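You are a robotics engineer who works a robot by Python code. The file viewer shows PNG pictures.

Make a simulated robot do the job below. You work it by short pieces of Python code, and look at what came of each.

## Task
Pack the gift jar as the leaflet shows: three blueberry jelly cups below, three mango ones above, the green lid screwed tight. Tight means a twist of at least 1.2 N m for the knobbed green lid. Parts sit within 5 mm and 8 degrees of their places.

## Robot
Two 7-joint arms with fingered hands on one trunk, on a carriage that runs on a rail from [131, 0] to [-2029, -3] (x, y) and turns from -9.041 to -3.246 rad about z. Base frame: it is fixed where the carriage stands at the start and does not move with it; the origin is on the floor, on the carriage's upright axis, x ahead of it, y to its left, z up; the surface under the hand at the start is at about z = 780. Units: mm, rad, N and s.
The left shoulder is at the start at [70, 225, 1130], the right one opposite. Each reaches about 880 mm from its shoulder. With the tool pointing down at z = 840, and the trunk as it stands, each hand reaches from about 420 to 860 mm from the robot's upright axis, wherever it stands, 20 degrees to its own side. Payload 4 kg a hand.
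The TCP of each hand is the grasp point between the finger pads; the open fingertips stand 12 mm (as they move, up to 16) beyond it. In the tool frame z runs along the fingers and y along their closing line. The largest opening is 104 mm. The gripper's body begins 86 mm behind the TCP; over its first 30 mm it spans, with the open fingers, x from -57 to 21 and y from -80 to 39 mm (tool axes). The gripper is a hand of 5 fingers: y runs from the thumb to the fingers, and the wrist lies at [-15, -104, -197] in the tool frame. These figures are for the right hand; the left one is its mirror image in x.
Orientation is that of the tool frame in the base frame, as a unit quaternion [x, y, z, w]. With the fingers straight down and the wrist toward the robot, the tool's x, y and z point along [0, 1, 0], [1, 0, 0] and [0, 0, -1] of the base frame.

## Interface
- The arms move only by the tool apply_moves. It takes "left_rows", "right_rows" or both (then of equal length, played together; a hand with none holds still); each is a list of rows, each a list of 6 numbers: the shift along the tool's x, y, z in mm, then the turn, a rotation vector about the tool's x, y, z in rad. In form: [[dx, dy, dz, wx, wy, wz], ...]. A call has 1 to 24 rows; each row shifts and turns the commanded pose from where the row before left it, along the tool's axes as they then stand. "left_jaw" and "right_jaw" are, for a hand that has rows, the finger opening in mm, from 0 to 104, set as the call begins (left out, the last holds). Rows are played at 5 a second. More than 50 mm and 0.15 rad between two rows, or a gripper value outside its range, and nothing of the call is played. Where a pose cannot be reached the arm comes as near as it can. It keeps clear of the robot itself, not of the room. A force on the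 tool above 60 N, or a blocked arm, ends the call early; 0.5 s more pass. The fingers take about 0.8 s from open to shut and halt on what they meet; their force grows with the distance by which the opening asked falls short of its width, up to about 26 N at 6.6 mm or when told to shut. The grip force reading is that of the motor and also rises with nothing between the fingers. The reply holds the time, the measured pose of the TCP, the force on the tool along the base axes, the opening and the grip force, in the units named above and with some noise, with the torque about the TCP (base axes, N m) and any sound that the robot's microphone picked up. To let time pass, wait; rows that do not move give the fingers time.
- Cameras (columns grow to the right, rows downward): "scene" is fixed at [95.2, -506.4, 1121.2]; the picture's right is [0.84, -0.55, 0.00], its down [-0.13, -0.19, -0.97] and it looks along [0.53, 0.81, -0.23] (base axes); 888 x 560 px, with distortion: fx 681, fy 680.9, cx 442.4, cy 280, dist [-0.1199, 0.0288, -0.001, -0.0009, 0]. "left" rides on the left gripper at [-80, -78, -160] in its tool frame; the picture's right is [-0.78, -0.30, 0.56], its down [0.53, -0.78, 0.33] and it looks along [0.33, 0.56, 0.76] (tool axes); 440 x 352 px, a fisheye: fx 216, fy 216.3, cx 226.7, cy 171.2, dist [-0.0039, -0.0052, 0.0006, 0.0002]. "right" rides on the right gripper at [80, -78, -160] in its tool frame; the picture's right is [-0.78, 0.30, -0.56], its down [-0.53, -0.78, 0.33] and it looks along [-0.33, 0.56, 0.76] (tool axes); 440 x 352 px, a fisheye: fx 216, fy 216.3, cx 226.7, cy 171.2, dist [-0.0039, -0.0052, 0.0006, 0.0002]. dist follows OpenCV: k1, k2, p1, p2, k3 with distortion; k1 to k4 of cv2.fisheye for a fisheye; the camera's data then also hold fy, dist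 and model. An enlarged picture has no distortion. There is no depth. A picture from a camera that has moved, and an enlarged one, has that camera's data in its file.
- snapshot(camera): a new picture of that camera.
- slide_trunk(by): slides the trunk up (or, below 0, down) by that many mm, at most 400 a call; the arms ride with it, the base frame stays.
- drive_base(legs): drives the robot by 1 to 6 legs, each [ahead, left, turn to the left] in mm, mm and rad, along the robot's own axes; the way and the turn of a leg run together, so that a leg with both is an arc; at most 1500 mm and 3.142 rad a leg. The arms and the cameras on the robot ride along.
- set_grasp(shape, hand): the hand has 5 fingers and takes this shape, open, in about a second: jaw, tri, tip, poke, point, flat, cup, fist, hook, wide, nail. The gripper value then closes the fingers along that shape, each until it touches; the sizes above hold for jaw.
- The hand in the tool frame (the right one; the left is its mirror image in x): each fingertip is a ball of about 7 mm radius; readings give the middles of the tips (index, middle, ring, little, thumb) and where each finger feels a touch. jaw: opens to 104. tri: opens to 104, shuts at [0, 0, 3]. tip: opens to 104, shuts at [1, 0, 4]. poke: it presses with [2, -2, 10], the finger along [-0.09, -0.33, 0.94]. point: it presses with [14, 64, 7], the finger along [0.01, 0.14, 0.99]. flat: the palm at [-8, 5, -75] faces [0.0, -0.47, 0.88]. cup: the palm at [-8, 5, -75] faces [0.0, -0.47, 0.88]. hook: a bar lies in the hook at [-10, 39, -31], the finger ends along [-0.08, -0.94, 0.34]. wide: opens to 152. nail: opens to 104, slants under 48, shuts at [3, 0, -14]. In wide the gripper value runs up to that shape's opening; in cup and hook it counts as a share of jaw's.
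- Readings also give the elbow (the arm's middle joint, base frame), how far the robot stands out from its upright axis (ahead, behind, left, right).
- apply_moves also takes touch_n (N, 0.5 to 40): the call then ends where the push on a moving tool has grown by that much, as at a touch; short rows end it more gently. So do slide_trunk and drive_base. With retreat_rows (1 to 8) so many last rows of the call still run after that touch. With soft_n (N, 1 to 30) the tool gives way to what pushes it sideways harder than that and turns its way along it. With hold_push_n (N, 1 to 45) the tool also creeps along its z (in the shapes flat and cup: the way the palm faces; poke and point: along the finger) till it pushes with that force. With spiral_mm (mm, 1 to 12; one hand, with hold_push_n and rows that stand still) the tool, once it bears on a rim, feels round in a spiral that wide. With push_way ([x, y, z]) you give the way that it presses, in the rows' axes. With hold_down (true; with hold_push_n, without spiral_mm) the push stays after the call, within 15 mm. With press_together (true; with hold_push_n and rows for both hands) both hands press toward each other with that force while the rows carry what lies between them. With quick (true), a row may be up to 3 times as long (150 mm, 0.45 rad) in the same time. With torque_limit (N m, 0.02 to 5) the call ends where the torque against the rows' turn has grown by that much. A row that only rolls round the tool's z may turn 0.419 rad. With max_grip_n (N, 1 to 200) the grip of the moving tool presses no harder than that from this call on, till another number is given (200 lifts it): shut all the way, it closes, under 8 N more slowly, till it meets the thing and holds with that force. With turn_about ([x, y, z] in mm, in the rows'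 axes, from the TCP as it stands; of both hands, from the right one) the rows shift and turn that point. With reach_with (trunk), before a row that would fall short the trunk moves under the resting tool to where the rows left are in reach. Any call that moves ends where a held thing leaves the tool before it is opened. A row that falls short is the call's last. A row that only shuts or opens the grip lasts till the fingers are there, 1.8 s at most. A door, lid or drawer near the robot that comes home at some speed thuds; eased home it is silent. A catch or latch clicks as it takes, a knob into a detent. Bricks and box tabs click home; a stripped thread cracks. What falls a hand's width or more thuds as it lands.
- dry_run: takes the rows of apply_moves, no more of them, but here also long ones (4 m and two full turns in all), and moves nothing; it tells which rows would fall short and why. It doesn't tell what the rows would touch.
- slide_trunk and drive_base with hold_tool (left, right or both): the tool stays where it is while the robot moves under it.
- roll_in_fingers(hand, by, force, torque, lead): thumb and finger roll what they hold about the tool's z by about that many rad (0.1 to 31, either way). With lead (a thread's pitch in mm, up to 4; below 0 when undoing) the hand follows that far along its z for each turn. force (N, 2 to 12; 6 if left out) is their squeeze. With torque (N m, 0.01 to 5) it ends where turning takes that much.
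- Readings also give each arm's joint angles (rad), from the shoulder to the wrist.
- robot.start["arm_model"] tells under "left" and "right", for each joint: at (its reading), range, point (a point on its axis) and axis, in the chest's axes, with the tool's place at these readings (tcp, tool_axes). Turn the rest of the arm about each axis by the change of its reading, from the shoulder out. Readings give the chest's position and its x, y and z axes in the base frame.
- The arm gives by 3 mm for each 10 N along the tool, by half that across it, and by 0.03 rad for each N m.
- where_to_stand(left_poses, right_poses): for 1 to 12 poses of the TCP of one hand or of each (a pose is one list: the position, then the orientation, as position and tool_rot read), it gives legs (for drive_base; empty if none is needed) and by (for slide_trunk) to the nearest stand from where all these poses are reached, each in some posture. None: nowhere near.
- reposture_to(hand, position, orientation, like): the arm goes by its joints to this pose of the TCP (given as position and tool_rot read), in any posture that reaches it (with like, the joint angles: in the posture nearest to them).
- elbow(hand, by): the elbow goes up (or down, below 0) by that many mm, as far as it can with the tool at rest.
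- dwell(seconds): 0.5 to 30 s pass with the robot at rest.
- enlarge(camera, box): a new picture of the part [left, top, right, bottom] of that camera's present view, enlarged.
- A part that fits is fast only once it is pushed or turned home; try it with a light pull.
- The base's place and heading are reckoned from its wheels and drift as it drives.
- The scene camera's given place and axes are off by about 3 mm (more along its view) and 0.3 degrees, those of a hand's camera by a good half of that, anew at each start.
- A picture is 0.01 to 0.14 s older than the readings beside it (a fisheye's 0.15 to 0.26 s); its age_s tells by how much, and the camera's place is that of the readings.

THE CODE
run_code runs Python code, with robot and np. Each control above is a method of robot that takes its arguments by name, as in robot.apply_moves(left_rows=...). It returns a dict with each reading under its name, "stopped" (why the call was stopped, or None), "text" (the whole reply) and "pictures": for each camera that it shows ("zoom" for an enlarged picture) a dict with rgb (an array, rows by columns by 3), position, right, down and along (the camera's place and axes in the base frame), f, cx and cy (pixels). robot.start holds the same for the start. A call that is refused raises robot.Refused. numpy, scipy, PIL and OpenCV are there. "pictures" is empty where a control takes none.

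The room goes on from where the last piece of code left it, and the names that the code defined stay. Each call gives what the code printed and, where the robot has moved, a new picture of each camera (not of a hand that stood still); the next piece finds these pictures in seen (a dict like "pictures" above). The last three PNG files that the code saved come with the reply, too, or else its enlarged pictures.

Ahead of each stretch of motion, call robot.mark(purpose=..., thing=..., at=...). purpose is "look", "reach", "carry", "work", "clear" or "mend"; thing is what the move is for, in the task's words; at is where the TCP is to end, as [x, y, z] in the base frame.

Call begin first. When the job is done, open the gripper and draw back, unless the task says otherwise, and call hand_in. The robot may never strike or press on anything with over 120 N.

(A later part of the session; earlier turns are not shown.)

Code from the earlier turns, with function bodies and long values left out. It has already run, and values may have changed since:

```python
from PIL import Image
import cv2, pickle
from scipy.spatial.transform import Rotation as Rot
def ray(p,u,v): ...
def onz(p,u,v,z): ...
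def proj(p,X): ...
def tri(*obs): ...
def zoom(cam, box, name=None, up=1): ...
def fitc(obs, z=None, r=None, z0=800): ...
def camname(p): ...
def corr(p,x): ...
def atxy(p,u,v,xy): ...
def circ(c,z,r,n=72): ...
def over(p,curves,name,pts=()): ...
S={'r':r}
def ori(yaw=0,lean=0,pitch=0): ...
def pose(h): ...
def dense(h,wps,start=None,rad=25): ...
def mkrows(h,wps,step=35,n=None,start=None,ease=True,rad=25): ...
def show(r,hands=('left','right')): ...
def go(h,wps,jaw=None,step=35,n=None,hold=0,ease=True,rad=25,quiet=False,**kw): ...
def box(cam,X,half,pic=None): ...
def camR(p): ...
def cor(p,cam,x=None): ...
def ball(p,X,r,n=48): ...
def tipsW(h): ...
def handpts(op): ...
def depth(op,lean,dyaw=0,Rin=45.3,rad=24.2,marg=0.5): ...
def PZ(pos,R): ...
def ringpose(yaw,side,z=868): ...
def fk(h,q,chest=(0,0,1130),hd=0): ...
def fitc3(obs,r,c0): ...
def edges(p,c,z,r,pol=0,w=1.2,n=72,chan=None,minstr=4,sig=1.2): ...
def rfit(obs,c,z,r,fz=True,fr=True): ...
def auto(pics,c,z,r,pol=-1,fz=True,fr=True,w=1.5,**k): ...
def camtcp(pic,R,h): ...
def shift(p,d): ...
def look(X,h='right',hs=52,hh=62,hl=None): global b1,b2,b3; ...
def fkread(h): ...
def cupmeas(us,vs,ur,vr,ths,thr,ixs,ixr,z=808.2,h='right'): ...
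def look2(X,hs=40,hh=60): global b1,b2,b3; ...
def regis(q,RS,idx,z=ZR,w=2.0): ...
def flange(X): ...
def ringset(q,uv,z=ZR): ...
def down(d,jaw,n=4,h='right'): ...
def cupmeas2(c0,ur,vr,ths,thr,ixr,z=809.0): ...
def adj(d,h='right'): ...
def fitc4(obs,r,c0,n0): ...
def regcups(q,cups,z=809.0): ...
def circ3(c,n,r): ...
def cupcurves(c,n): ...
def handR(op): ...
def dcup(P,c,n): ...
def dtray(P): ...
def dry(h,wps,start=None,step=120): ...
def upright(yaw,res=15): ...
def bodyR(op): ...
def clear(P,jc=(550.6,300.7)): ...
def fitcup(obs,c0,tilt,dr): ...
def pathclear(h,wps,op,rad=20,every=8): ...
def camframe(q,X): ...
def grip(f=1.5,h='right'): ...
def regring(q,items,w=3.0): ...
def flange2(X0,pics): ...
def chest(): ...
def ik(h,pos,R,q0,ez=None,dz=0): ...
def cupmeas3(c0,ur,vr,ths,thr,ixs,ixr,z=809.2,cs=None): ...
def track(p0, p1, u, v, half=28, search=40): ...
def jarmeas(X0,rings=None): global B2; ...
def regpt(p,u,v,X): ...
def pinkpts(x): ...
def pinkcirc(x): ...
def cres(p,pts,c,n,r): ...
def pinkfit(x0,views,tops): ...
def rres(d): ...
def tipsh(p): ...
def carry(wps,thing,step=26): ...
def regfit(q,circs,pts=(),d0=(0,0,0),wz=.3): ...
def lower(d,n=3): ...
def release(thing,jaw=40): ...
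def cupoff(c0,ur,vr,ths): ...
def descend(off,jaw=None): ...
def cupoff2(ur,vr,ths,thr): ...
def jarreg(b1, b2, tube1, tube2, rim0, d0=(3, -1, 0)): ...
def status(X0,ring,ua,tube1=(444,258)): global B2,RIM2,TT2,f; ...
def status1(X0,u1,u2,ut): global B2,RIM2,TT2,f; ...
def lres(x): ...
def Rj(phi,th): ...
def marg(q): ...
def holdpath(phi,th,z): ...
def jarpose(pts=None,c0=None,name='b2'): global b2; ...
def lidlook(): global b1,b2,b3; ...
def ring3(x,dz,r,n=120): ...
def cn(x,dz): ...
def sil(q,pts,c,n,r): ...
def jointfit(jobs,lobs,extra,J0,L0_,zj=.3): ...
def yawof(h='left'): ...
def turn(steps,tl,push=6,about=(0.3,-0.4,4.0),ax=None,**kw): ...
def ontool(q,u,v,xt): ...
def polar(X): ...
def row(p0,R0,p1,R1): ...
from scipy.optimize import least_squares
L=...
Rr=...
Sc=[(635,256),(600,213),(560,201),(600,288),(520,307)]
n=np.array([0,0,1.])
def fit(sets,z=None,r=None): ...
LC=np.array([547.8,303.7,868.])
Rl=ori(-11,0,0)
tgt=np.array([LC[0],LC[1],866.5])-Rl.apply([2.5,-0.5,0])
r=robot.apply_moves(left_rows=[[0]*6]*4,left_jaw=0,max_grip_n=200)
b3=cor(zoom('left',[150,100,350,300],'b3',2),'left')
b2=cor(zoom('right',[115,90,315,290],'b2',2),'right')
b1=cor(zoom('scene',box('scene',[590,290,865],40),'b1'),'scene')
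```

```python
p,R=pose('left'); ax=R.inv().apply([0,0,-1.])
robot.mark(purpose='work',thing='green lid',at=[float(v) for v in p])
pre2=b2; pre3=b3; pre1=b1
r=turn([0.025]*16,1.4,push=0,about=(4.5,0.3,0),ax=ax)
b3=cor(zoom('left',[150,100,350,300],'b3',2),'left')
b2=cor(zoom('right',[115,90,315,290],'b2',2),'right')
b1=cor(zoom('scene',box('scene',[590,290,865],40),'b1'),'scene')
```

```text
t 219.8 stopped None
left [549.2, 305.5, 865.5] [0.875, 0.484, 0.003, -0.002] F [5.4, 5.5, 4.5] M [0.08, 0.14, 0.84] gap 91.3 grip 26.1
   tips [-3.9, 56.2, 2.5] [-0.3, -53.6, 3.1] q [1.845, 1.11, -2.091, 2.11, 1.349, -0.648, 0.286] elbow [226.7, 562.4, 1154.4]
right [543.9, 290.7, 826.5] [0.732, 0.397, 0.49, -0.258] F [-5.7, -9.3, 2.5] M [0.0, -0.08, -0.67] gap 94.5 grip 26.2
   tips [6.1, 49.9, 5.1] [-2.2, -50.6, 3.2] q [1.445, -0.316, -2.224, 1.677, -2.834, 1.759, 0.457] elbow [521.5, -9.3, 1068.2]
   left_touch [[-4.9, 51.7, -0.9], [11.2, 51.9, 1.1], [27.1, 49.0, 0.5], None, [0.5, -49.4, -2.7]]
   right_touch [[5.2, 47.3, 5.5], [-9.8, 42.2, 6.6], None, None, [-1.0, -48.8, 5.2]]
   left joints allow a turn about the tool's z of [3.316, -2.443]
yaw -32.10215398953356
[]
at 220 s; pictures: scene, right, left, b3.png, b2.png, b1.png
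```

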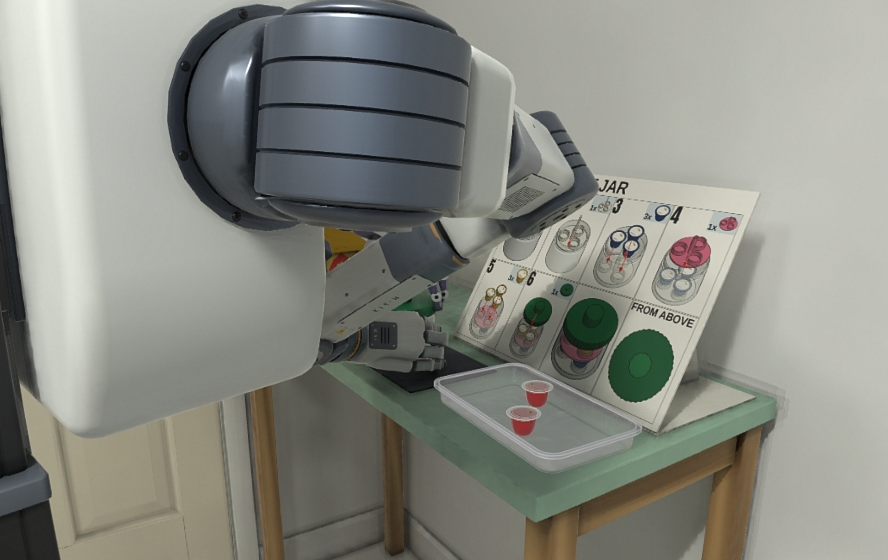

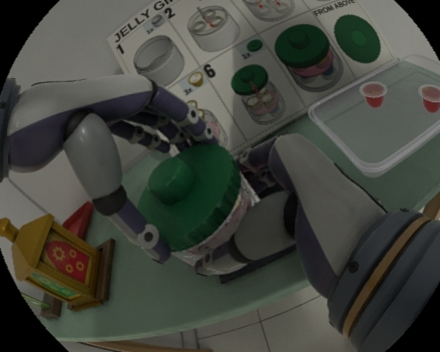

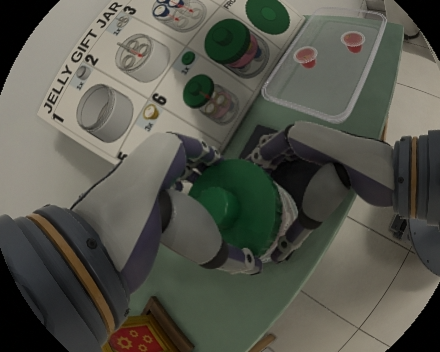

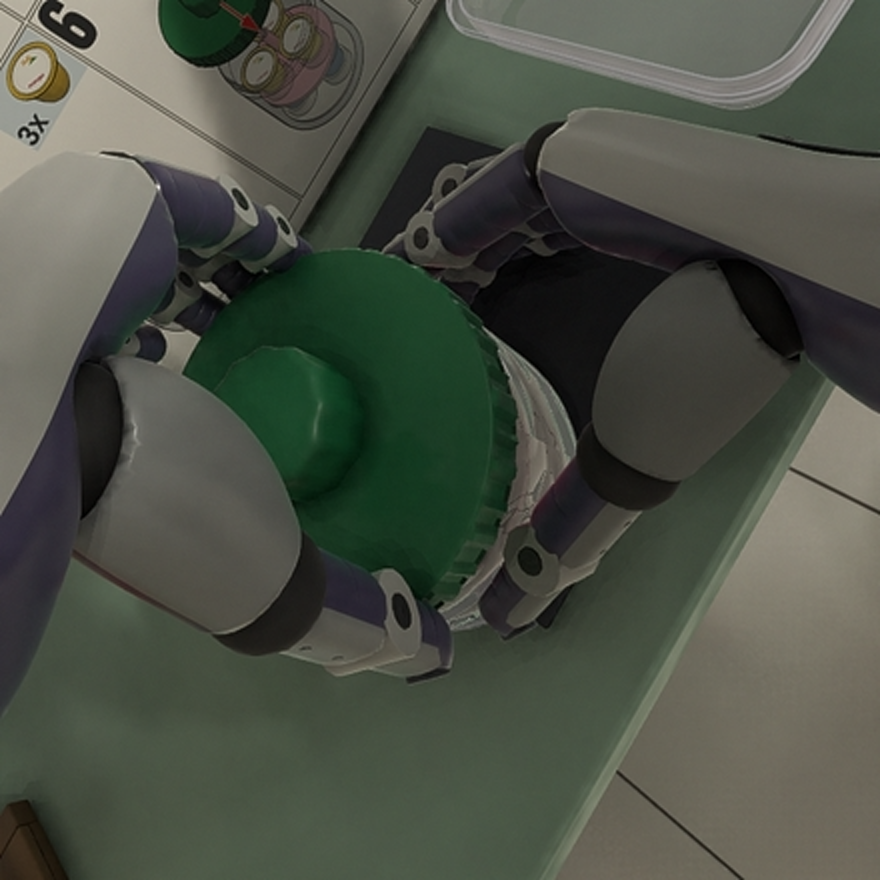

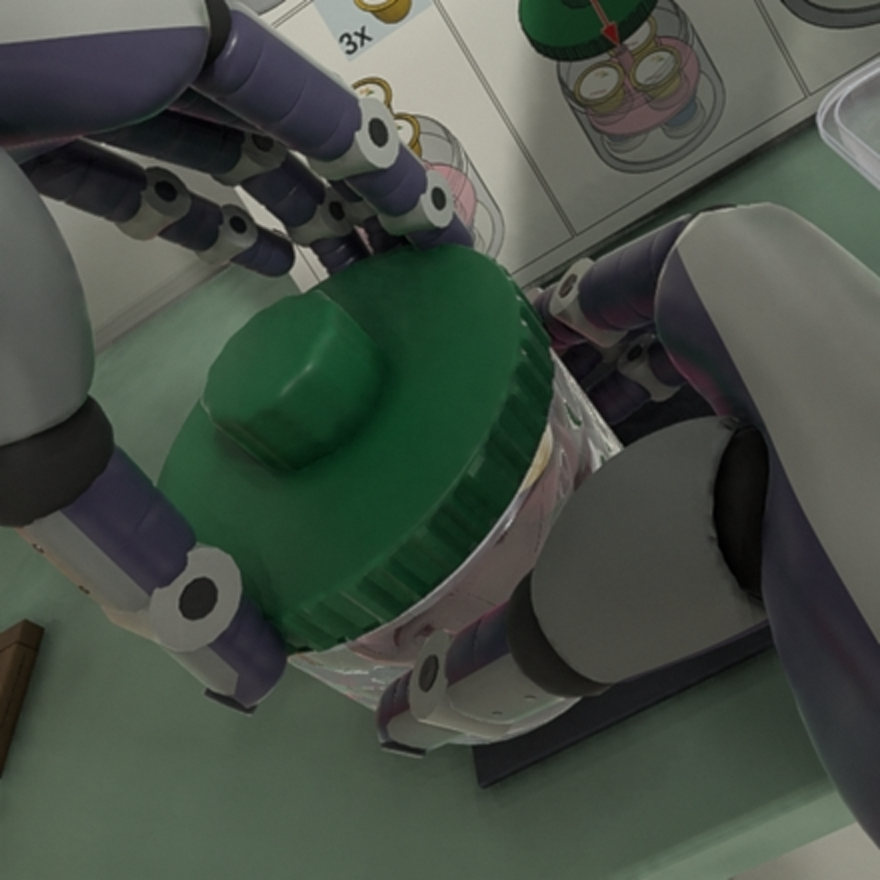

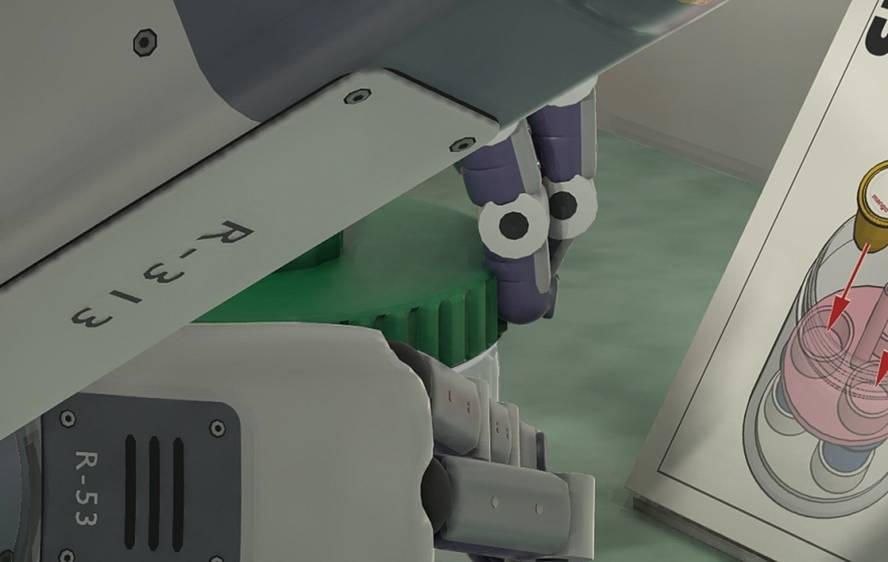

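```python
p,R=pose('right')
d=np.array([3.5*np.cos(np.radians(58)),3.5*np.sin(np.radians(58)),-1.0])
robot.mark(purpose='work',thing='jar (hold it against turning)',at=[float(v) for v in p+d])
dl=R.inv().apply(d)
r=robot.apply_moves(right_rows=[[float(v) for v in dl/2]+[0,0,0]]*2+[[0]*6]*3); S['r']=r; show(r)
print(r['left_fingertips']); print(r['right_fingertips'])
```

```text
t 220.8 stopped None
left [548.9, 306.0, 865.1] [0.876, 0.483, 0.005, -0.004] F [7.3, 8.3, 2.4] M [0.13, 0.21, 0.77] gap 91.2 grip 26.0
   tips [-4.6, 55.4, 3.2] [0.6, -54.6, 2.9] q [1.845, 1.11, -2.091, 2.108, 1.351, -0.649, 0.279] elbow [226.7, 562.4, 1154.4]
right [545.2, 291.8, 825.8] [0.732, 0.398, 0.489, -0.259] F [-7.0, -12.1, 3.4] M [0.02, -0.05, -0.57] gap 94.0 grip 26.4
   tips [6.1, 49.9, 5.1] [-2.2, -50.6, 3.2] q [1.443, -0.318, -2.224, 1.669, -2.836, 1.751, 0.456] elbow [520.8, -9.3, 1066.5]
   left_mean force [6.14, 8.14, 3.16]
   left_touch [[-3.7, 50.8, -2.3], [12.9, 51.4, 1.8], [28.3, 48.2, -0.2], None, [1.9, -48.7, -1.6]]
   right_mean force [-7.05, -11.66, 3.46]
   right_touch [[6.1, 46.1, 5.5], [-9.8, 43.3, 6.4], None, None, [-0.7, -48.2, 4.3]]
   right joints allow a turn about the tool's z of [4.538, 0.0]
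[[-4.6, 55.4, 3.2], [12.8, 56.8, 2.8], [29.6, 54.0, 1.7], [43.4, 48.1, -15.0], [0.6, -54.6, 2.9]]
[[6.1, 49.9, 5.1], [-11.1, 47.0, 5.4], [-26.5, 48.0, 0.1], [-42.8, 58.1, -19.8], [-2.2, -50.6, 3.2]]
at 221 s; pictures: scene
```

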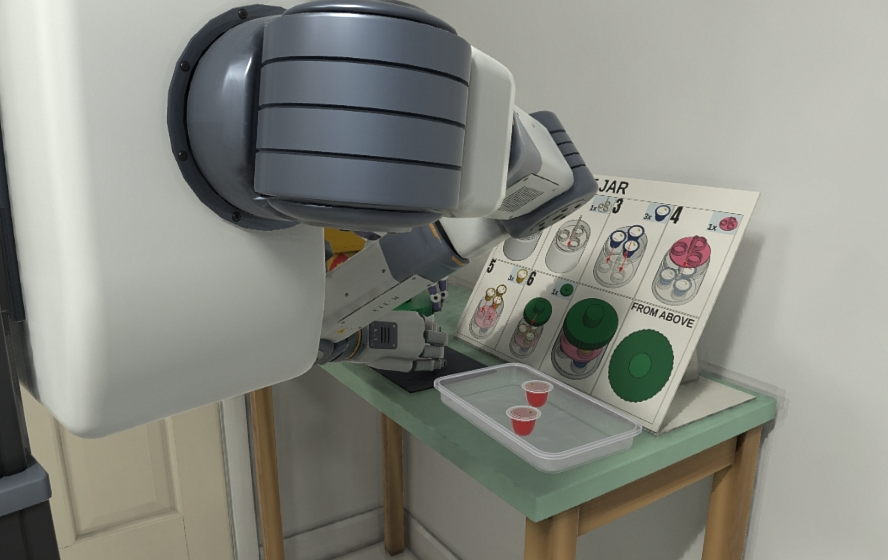

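```python
p,R=pose('left'); ax=R.inv().apply([0,0,-1.])
robot.mark(purpose='work',thing='green lid',at=[float(v) for v in p])
pre2=cor(zoom('right',[115,90,315,290],None,2),'right'); pre3=cor(zoom('left',[150,100,350,300],None,2),'left')
r=turn([0,0]+[0.02]*8,0.7,push=16,about=(5.5,0.5,0),ax=ax)
print(r['left_fingertips']); print(r['right_fingertips'])
b3=cor(zoom('left',[150,100,350,300],'b3',2),'left')
b2=cor(zoom('right',[115,90,315,290],'b2',2),'right')
b1=cor(zoom('scene',box('scene',[590,290,865],40),'b1'),'scene')
```

```text
t 224.0 stopped None
left [550.3, 306.0, 862.9] [0.91, 0.414, 0.007, 0.0] F [7.2, 8.3, 13.8] M [0.27, 0.26, 1.01] gap 88.6 grip 26.2
   tips [-4.1, 53.3, 3.2] [-6.5, -53.8, 3.0] q [1.822, 1.107, -2.075, 2.049, 1.566, -0.621, -0.052] elbow [228.5, 563.2, 1155.6]
right [545.3, 291.5, 825.5] [0.733, 0.396, 0.489, -0.258] F [-6.4, -11.8, 1.7] M [-0.01, -0.05, -0.74] gap 93.9 grip 25.6
   tips [4.9, 49.8, 4.9] [-1.2, -51.8, 4.1] q [1.442, -0.319, -2.224, 1.663, -2.833, 1.752, 0.454] elbow [520.4, -9.0, 1066.8]
   left_touch [[-3.0, 49.8, -3.3], [13.8, 49.9, 2.7], [28.1, 48.1, 0.5], None, [-3.8, -49.0, -5.5]]
   right_touch [[5.7, 45.7, 6.3], [-10.7, 43.1, 7.1], None, None, [-0.4, -48.2, 5.9]]
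   left joints allow a turn about the tool's z of [3.142, -2.618]
yaw -41.07626367140402
[]
[[-4.1, 53.3, 3.2], [14.9, 54.7, 2.9], [29.9, 52.2, 0.7], [43.4, 48.1, -15.0], [-6.5, -53.8, 3.0]]
[[4.9, 49.8, 4.9], [-11.7, 46.7, 4.6], [-26.5, 48.0, 0.1], [-42.8, 58.1, -19.8], [-1.2, -51.8, 4.1]]
at 224 s; pictures: scene, left, b3.png, b2.png, b1.png
```

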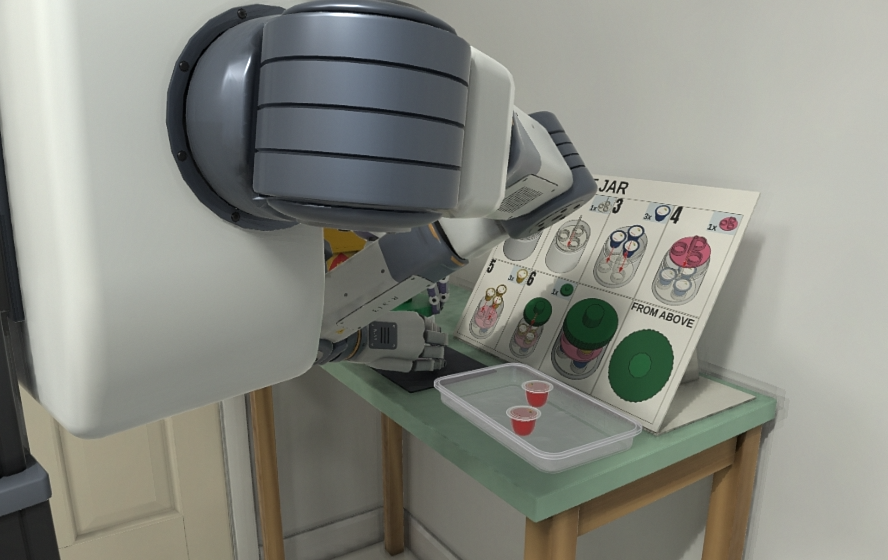

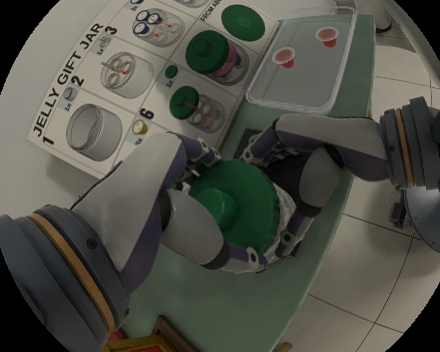

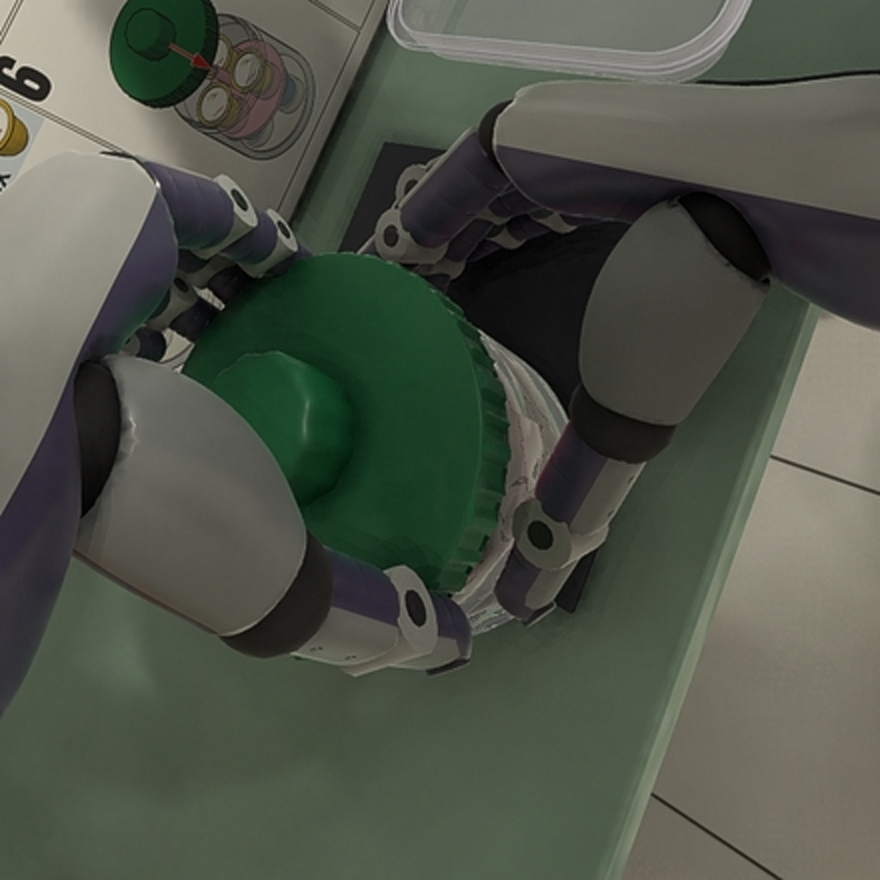

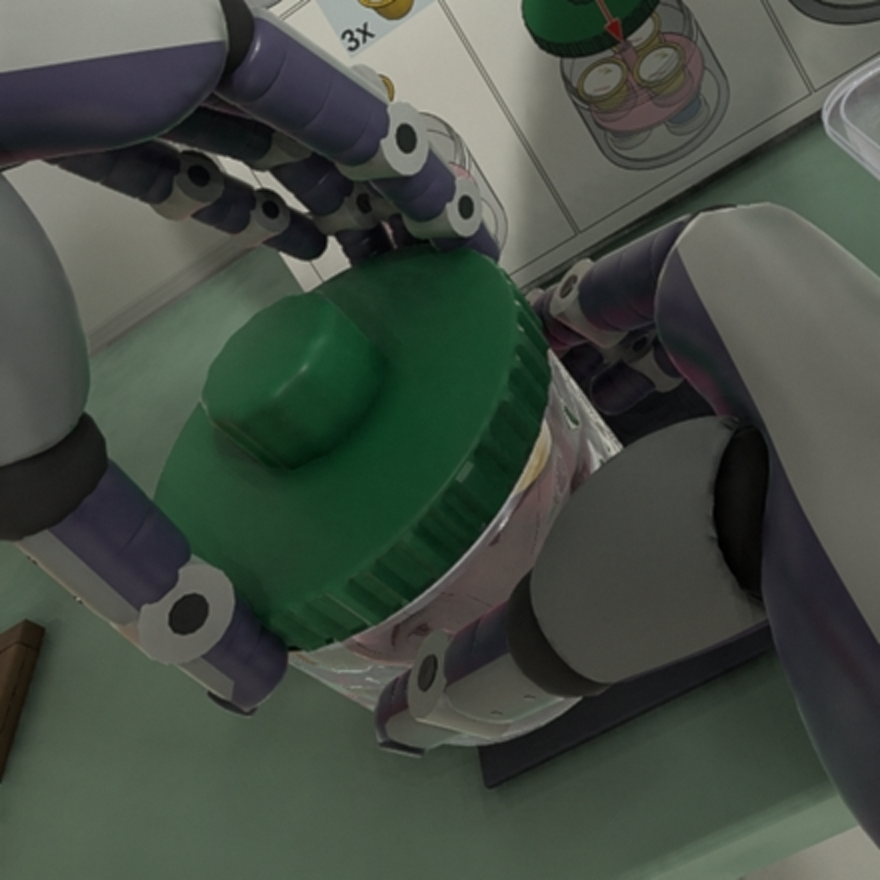

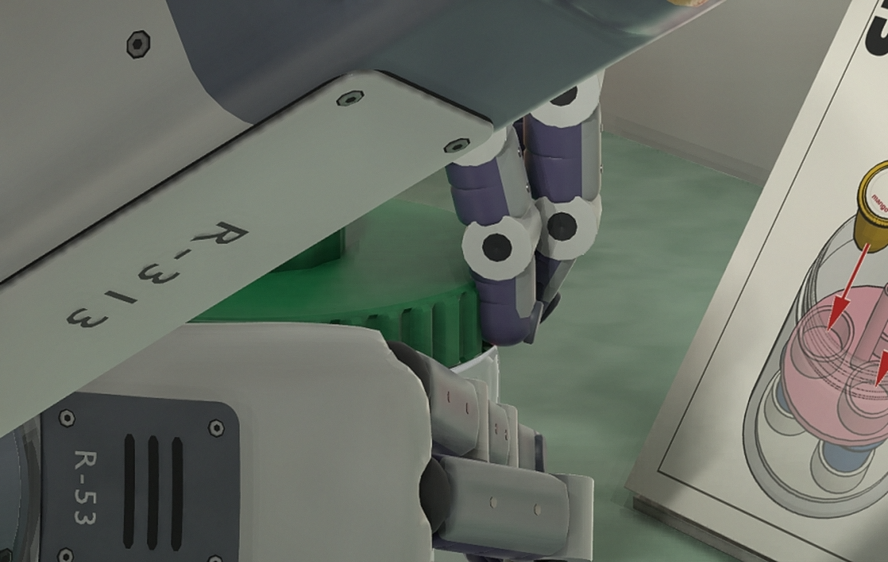

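```python
def crop(p,bx,s=2):
    return cv2.resize(p['rgb'][bx[1]:bx[3],bx[0]:bx[2]],None,fx=s,fy=s,interpolation=cv2.INTER_CUBIC)
def gam(im,g=0.7): return (255*(im/255.)**g).astype(np.uint8)
A=gam(crop(pre2,(150,230,650,740),1.7)); B=gam(crop(b2,(150,230,650,740),1.7))
Image.fromarray(np.hstack([A,B])).save('c2.png')
A=gam(crop(pre3,(150,220,650,700),1.7)); B=gam(crop(b3,(150,220,650,700),1.7))
Image.fromarray(np.hstack([A,B])).save('c3.png')
```

```text
at 224 s; pictures: c2.png, c3.png
```

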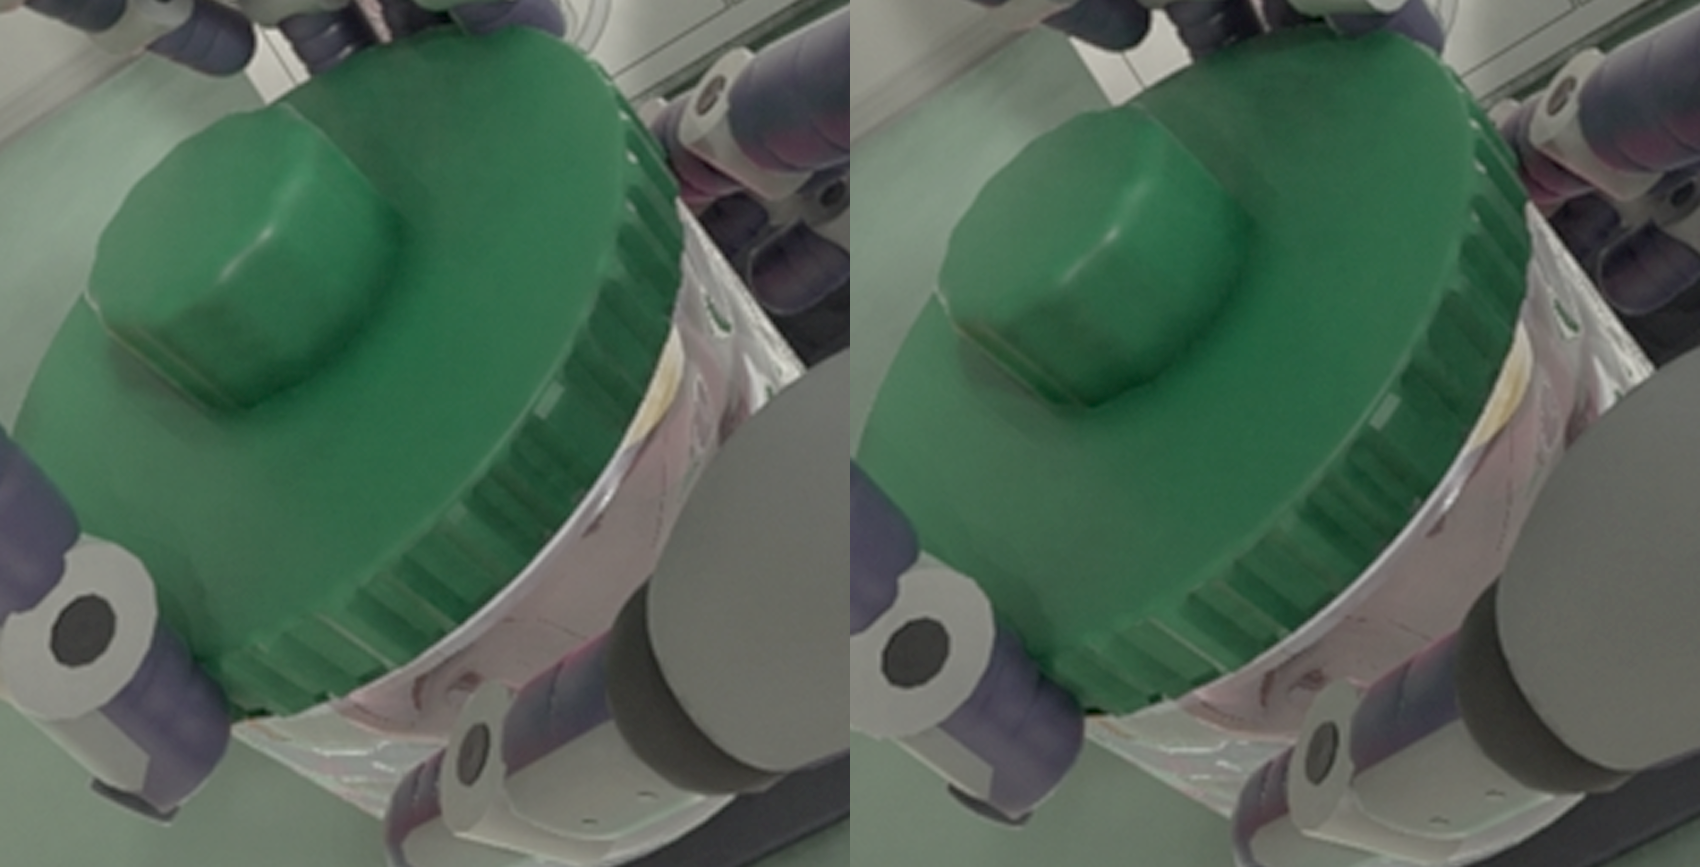

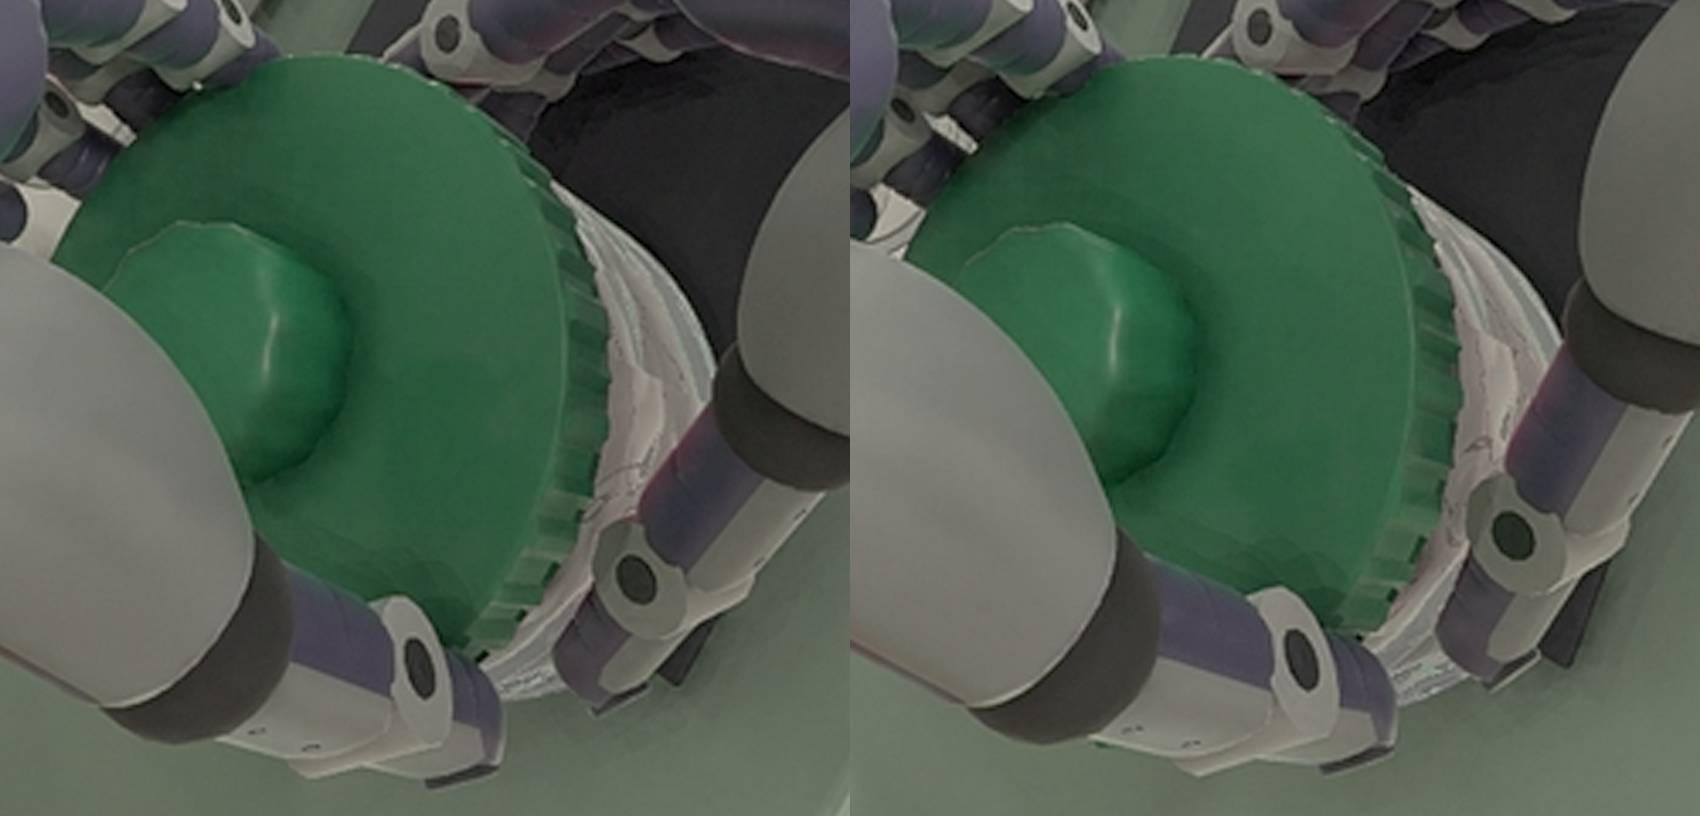

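```python
p,R=pose('left'); ax=R.inv().apply([0,0,-1.])
robot.mark(purpose='mend',thing='grip on the jar and its lid',at=[float(v) for v in p+[0,0,1]])
rows=[[0,0,-1.0]+[float(v) for v in -ax*0.04]]*3
r=robot.apply_moves(left_rows=rows,turn_about=[7.5,0.3,0]); S['r']=r; show(r); print(yawof())
print(r['left_fingertips'])
```

```text
t 225.1 stopped None
left [548.1, 304.7, 862.4] [0.889, 0.459, 0.008, -0.001] F [4.2, 9.4, 10.9] M [0.07, 0.06, 0.19] gap 89.0 grip 26.1
   tips [-5.1, 52.7, 2.8] [-0.2, -54.3, 3.3] q [1.826, 1.112, -2.08, 2.093, 1.401, -0.63, 0.176] elbow [226.3, 562.4, 1155.5]
right [545.6, 292.1, 825.6] [0.732, 0.398, 0.488, -0.261] F [-4.8, -10.6, 1.8] M [0.03, 0.0, -0.4] gap 93.9 grip 25.7
   tips [4.9, 49.8, 4.9] [-1.2, -51.8, 4.1] q [1.445, -0.316, -2.224, 1.669, -2.836, 1.744, 0.456] elbow [523.9, -12.8, 1070.2]
   left_touch [[-3.5, 48.8, -1.7], [13.1, 51.3, 2.9], [27.2, 49.1, 0.5], None, [0.0, -48.8, -5.0]]
   right_touch [[5.6, 45.3, 7.1], [-11.0, 42.6, 6.4], None, None, [-1.0, -47.7, 5.0]]
   left joints allow a turn about the tool's z of [3.142, -2.618]
-35.38684936402706
[[-5.1, 52.7, 2.8], [14.2, 55.1, 3.3], [29.9, 52.8, 0.2], [43.4, 48.1, -15.0], [-0.2, -54.3, 3.3]]
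at 225 s; pictures: scene, left
```

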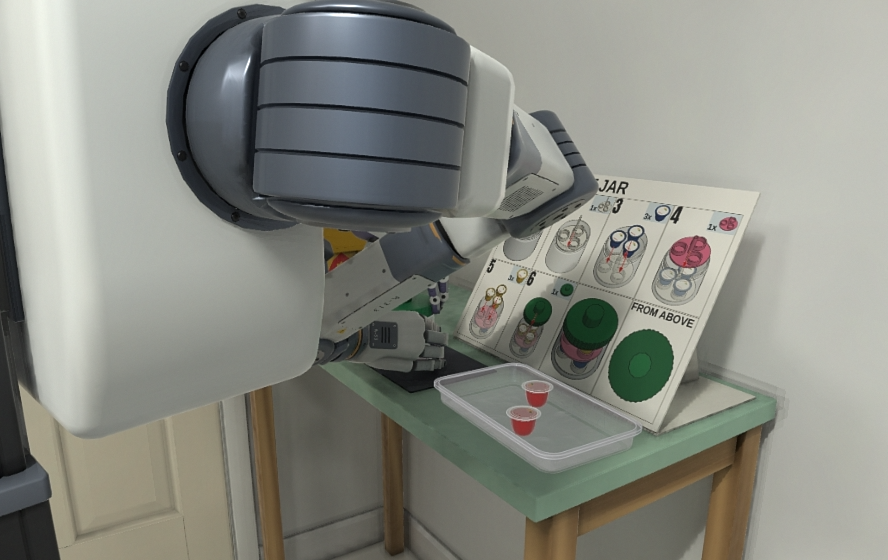

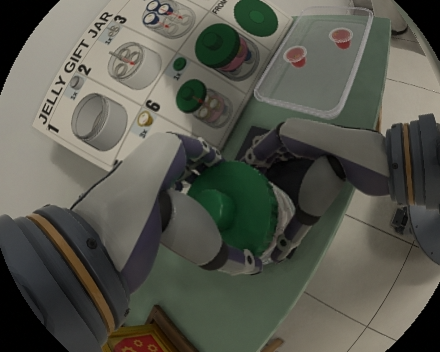

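```python
def about_rows(c,angs,shifts,ax):
    rows=[]; c=np.array(c,float)
    for a,s in zip(angs,shifts):
        Q=Rot.from_rotvec(ax*a); d=c-Q.apply(c)+np.array(s,float)
        rows.append([float(v) for v in np.r_[d,ax*a]])
    return rows
p,R=pose('left'); ax=R.inv().apply([0,0,-1.])
rows=about_rows([7.5,0.3,0],[0,-0.06,-0.11,-0.11,-0.08,-0.03,0],[(0,0,-1.5),(0,0,-1.2)]+[(0,0,0)]*5,ax)
r=robot.apply_moves(left_rows=rows,right_rows=[[0.]*6]*7,right_jaw=110); S['r']=r; show(r); print(yawof())
print(r['left_fingertips']);print(r['right_fingertips'])
b3=cor(zoom('left',[150,100,350,300],'b3',2),'left')
b2=cor(zoom('right',[115,90,315,290],'b2',2),'right')
b1=cor(zoom('scene',box('scene',[580,290,835],55),'b1'),'scene')
```

```text
t 228.1 stopped None
left [547.9, 299.1, 862.5] [0.789, 0.614, 0.004, -0.001] F [1.5, -0.8, 7.8] M [0.0, 0.06, -0.18] gap 88.9 grip 25.7
   tips [-6.4, 53.7, 3.2] [-7.2, -54.1, 3.1] q [1.763, 1.091, -2.007, 2.203, 0.979, -0.82, 0.873] elbow [237.9, 561.6, 1148.0]
right [544.5, 291.3, 826.6] [0.733, 0.395, 0.489, -0.26] F [0.7, -1.0, 0.3] M [0.01, -0.01, -0.02] gap 105.3 grip 0.1
   tips [4.9, 58.4, 3.4] [-0.1, -63.0, -1.0] q [1.443, -0.314, -2.222, 1.674, -2.834, 1.758, 0.461] elbow [523.9, -12.8, 1070.2]
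   left_touch [[-4.8, 49.2, -2.7], [11.5, 50.2, 3.2], [25.7, 47.2, 0.8], None, [-6.2, -49.2, -4.0]]
   left joints allow a turn about the tool's z of [3.665, -2.094]
   right joints allow a turn about the tool's z of [4.538, -0.175]
-14.220595228500962
[[-6.4, 53.7, 3.2], [13.0, 55.2, 2.8], [28.1, 52.2, 0.9], [43.4, 48.1, -15.0], [-7.2, -54.1, 3.1]]
[[4.9, 58.4, 3.4], [-10.6, 62.0, 2.9], [-26.7, 62.5, -1.1], [-42.6, 60.4, -20.7], [-0.1, -63.0, -1.0]]
at 228 s; pictures: scene, right, left, b3.png, b2.png, b1.png
```

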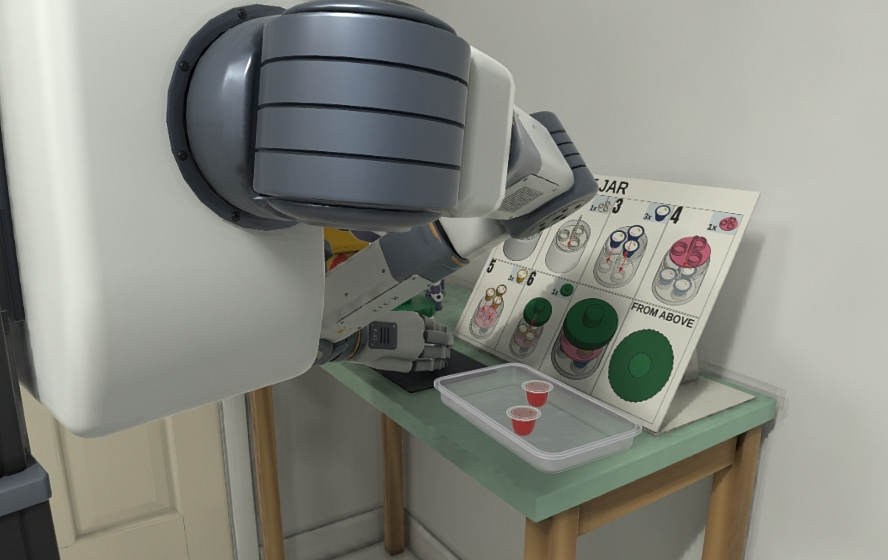

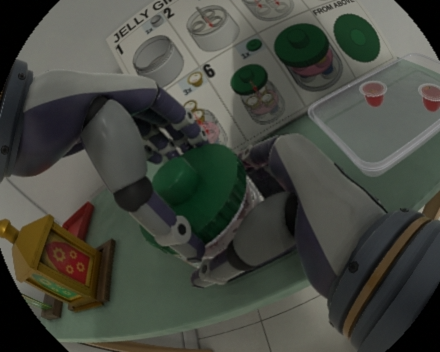

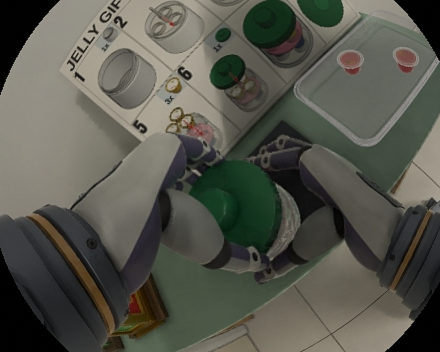

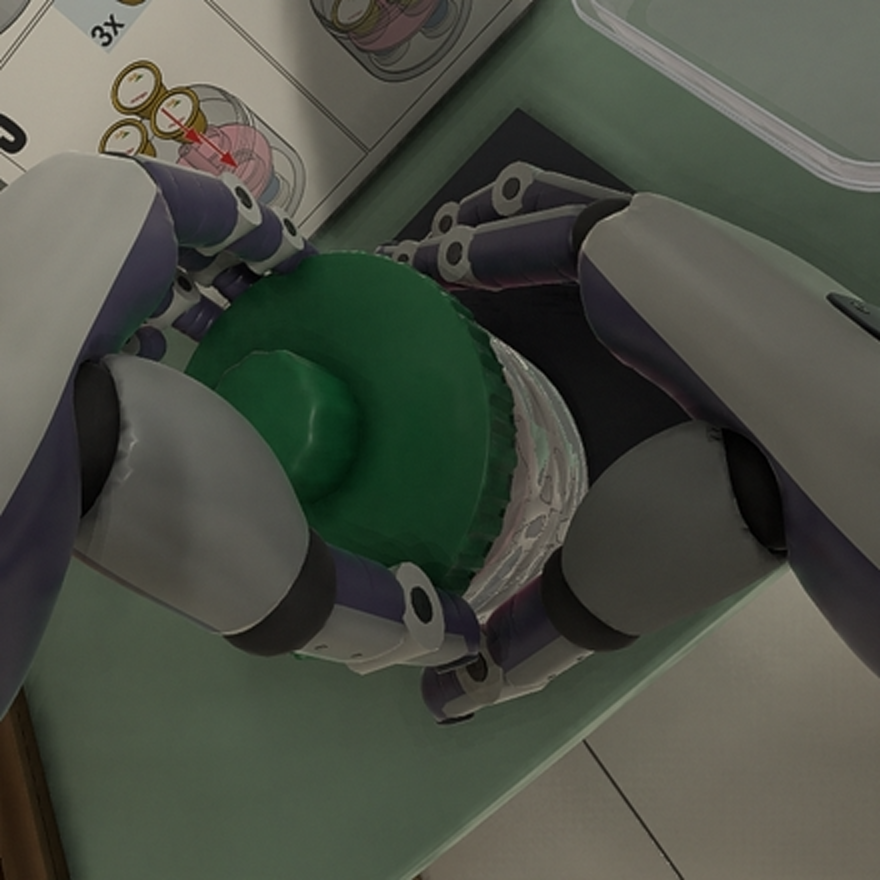

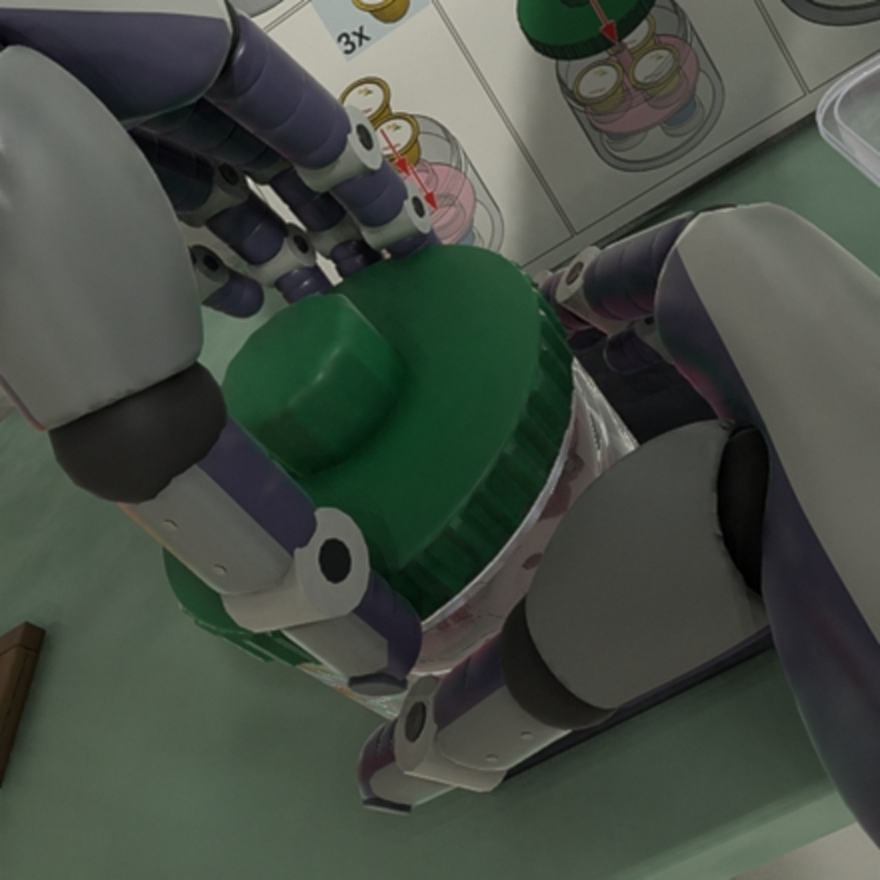

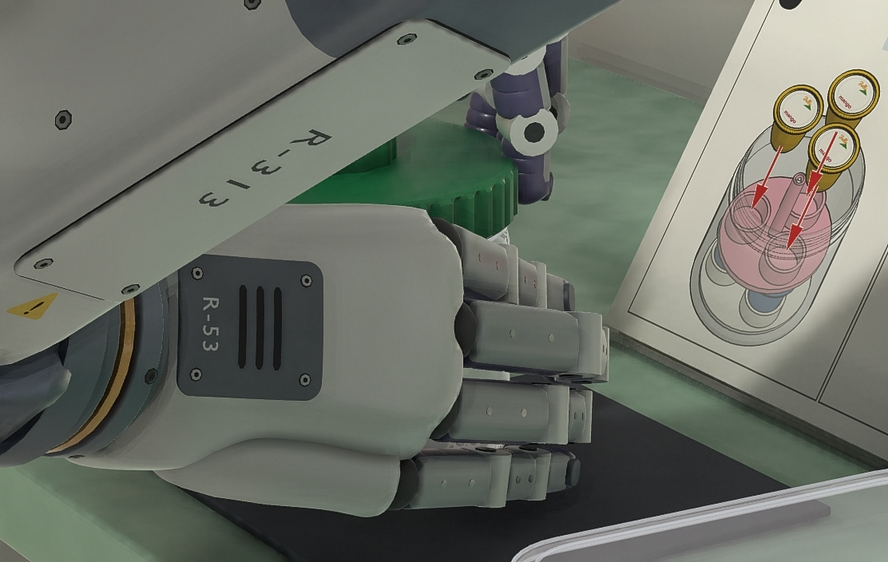

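```python
p,R=pose('right'); a=np.radians(57.5)
d=4.5*np.array([np.cos(a),np.sin(a),0])+1.5*np.array([-np.sin(a),np.cos(a),0])
robot.mark(purpose='reach',thing='jar (hold it against turning)',at=[float(v) for v in p+d])
dl=R.inv().apply(d)
r=robot.apply_moves(right_rows=[[float(v) for v in dl]+[0,0,0],[0]*6]); S['r']=r; show(r,('right',))
r=robot.apply_moves(right_rows=[[0]*6]*4,right_jaw=0,max_grip_n=200); S['r']=r; show(r)
print(r['left_fingertips']);print(r['right_fingertips'])
b3=cor(zoom('left',[180,135,310,265],'b3',2),'left')
b2=cor(zoom('right',[115,90,315,290],'b2',2),'right')
```

```text
t 229.6 stopped None
right [547.3, 302.6, 823.9] [0.728, 0.402, 0.487, -0.265] F [0.1, -0.7, -0.6] M [0.02, -0.02, 0.03] gap 107.7 grip 0.1
   tips [5.7, 61.7, 0.5] [-0.1, -63.0, -1.0] q [1.424, -0.316, -2.217, 1.635, -2.864, 1.721, 0.433] elbow [524.6, -9.6, 1065.5]
   left_touch [[-5.1, 49.0, -2.3], [12.6, 49.6, 3.1], [26.9, 48.2, 1.4], None, [-4.9, -49.1, -3.7]]
   right joints allow a turn about the tool's z of [4.538, 0.0]
t 231.0 stopped None
left [549.4, 299.3, 864.0] [0.786, 0.619, 0.003, -0.004] F [-1.0, 2.1, 7.4] M [0.02, -0.02, 0.12] gap 88.8 grip 26.3
   tips [-5.2, 53.6, 2.8] [-5.1, -54.2, 3.4] q [1.756, 1.086, -2.007, 2.203, 0.963, -0.831, 0.895] elbow [238.5, 560.0, 1145.9]
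right [547.2, 301.6, 824.3] [0.729, 0.402, 0.488, -0.264] F [-0.7, -1.8, 0.4] M [-0.01, -0.08, -0.06] gap 95.1 grip 26.0
   tips [6.8, 57.1, 3.5] [0.0, -55.2, 2.4] q [1.422, -0.316, -2.218, 1.637, -2.864, 1.724, 0.435] elbow [524.6, -9.6, 1065.5]
   left_mean force [-0.68, 0.67, 7.2]
   left_touch [[-4.5, 49.8, -2.6], [12.8, 50.2, 3.3], [25.9, 47.9, 0.8], None, [-4.4, -48.6, -4.3]]
   right_mean force [-0.09, -1.39, 0.3]
   right_touch [[8.3, 48.9, -12.4], [-11.0, 48.4, 5.4], [-27.2, 47.1, 1.6], None, [0.1, -49.5, 1.2]]
   right joints allow a turn about the tool's z of [4.538, 0.0]
[[-5.2, 53.6, 2.8], [13.0, 55.2, 2.8], [28.1, 52.2, 0.9], [43.4, 48.1, -15.0], [-5.1, -54.2, 3.4]]
[[6.8, 57.1, 3.5], [-11.0, 52.5, 3.9], [-27.8, 51.6, 0.0], [-42.6, 49.9, -15.6], [0.0, -55.2, 2.4]]
at 231 s; pictures: scene, right, b3.png, b2.png
```

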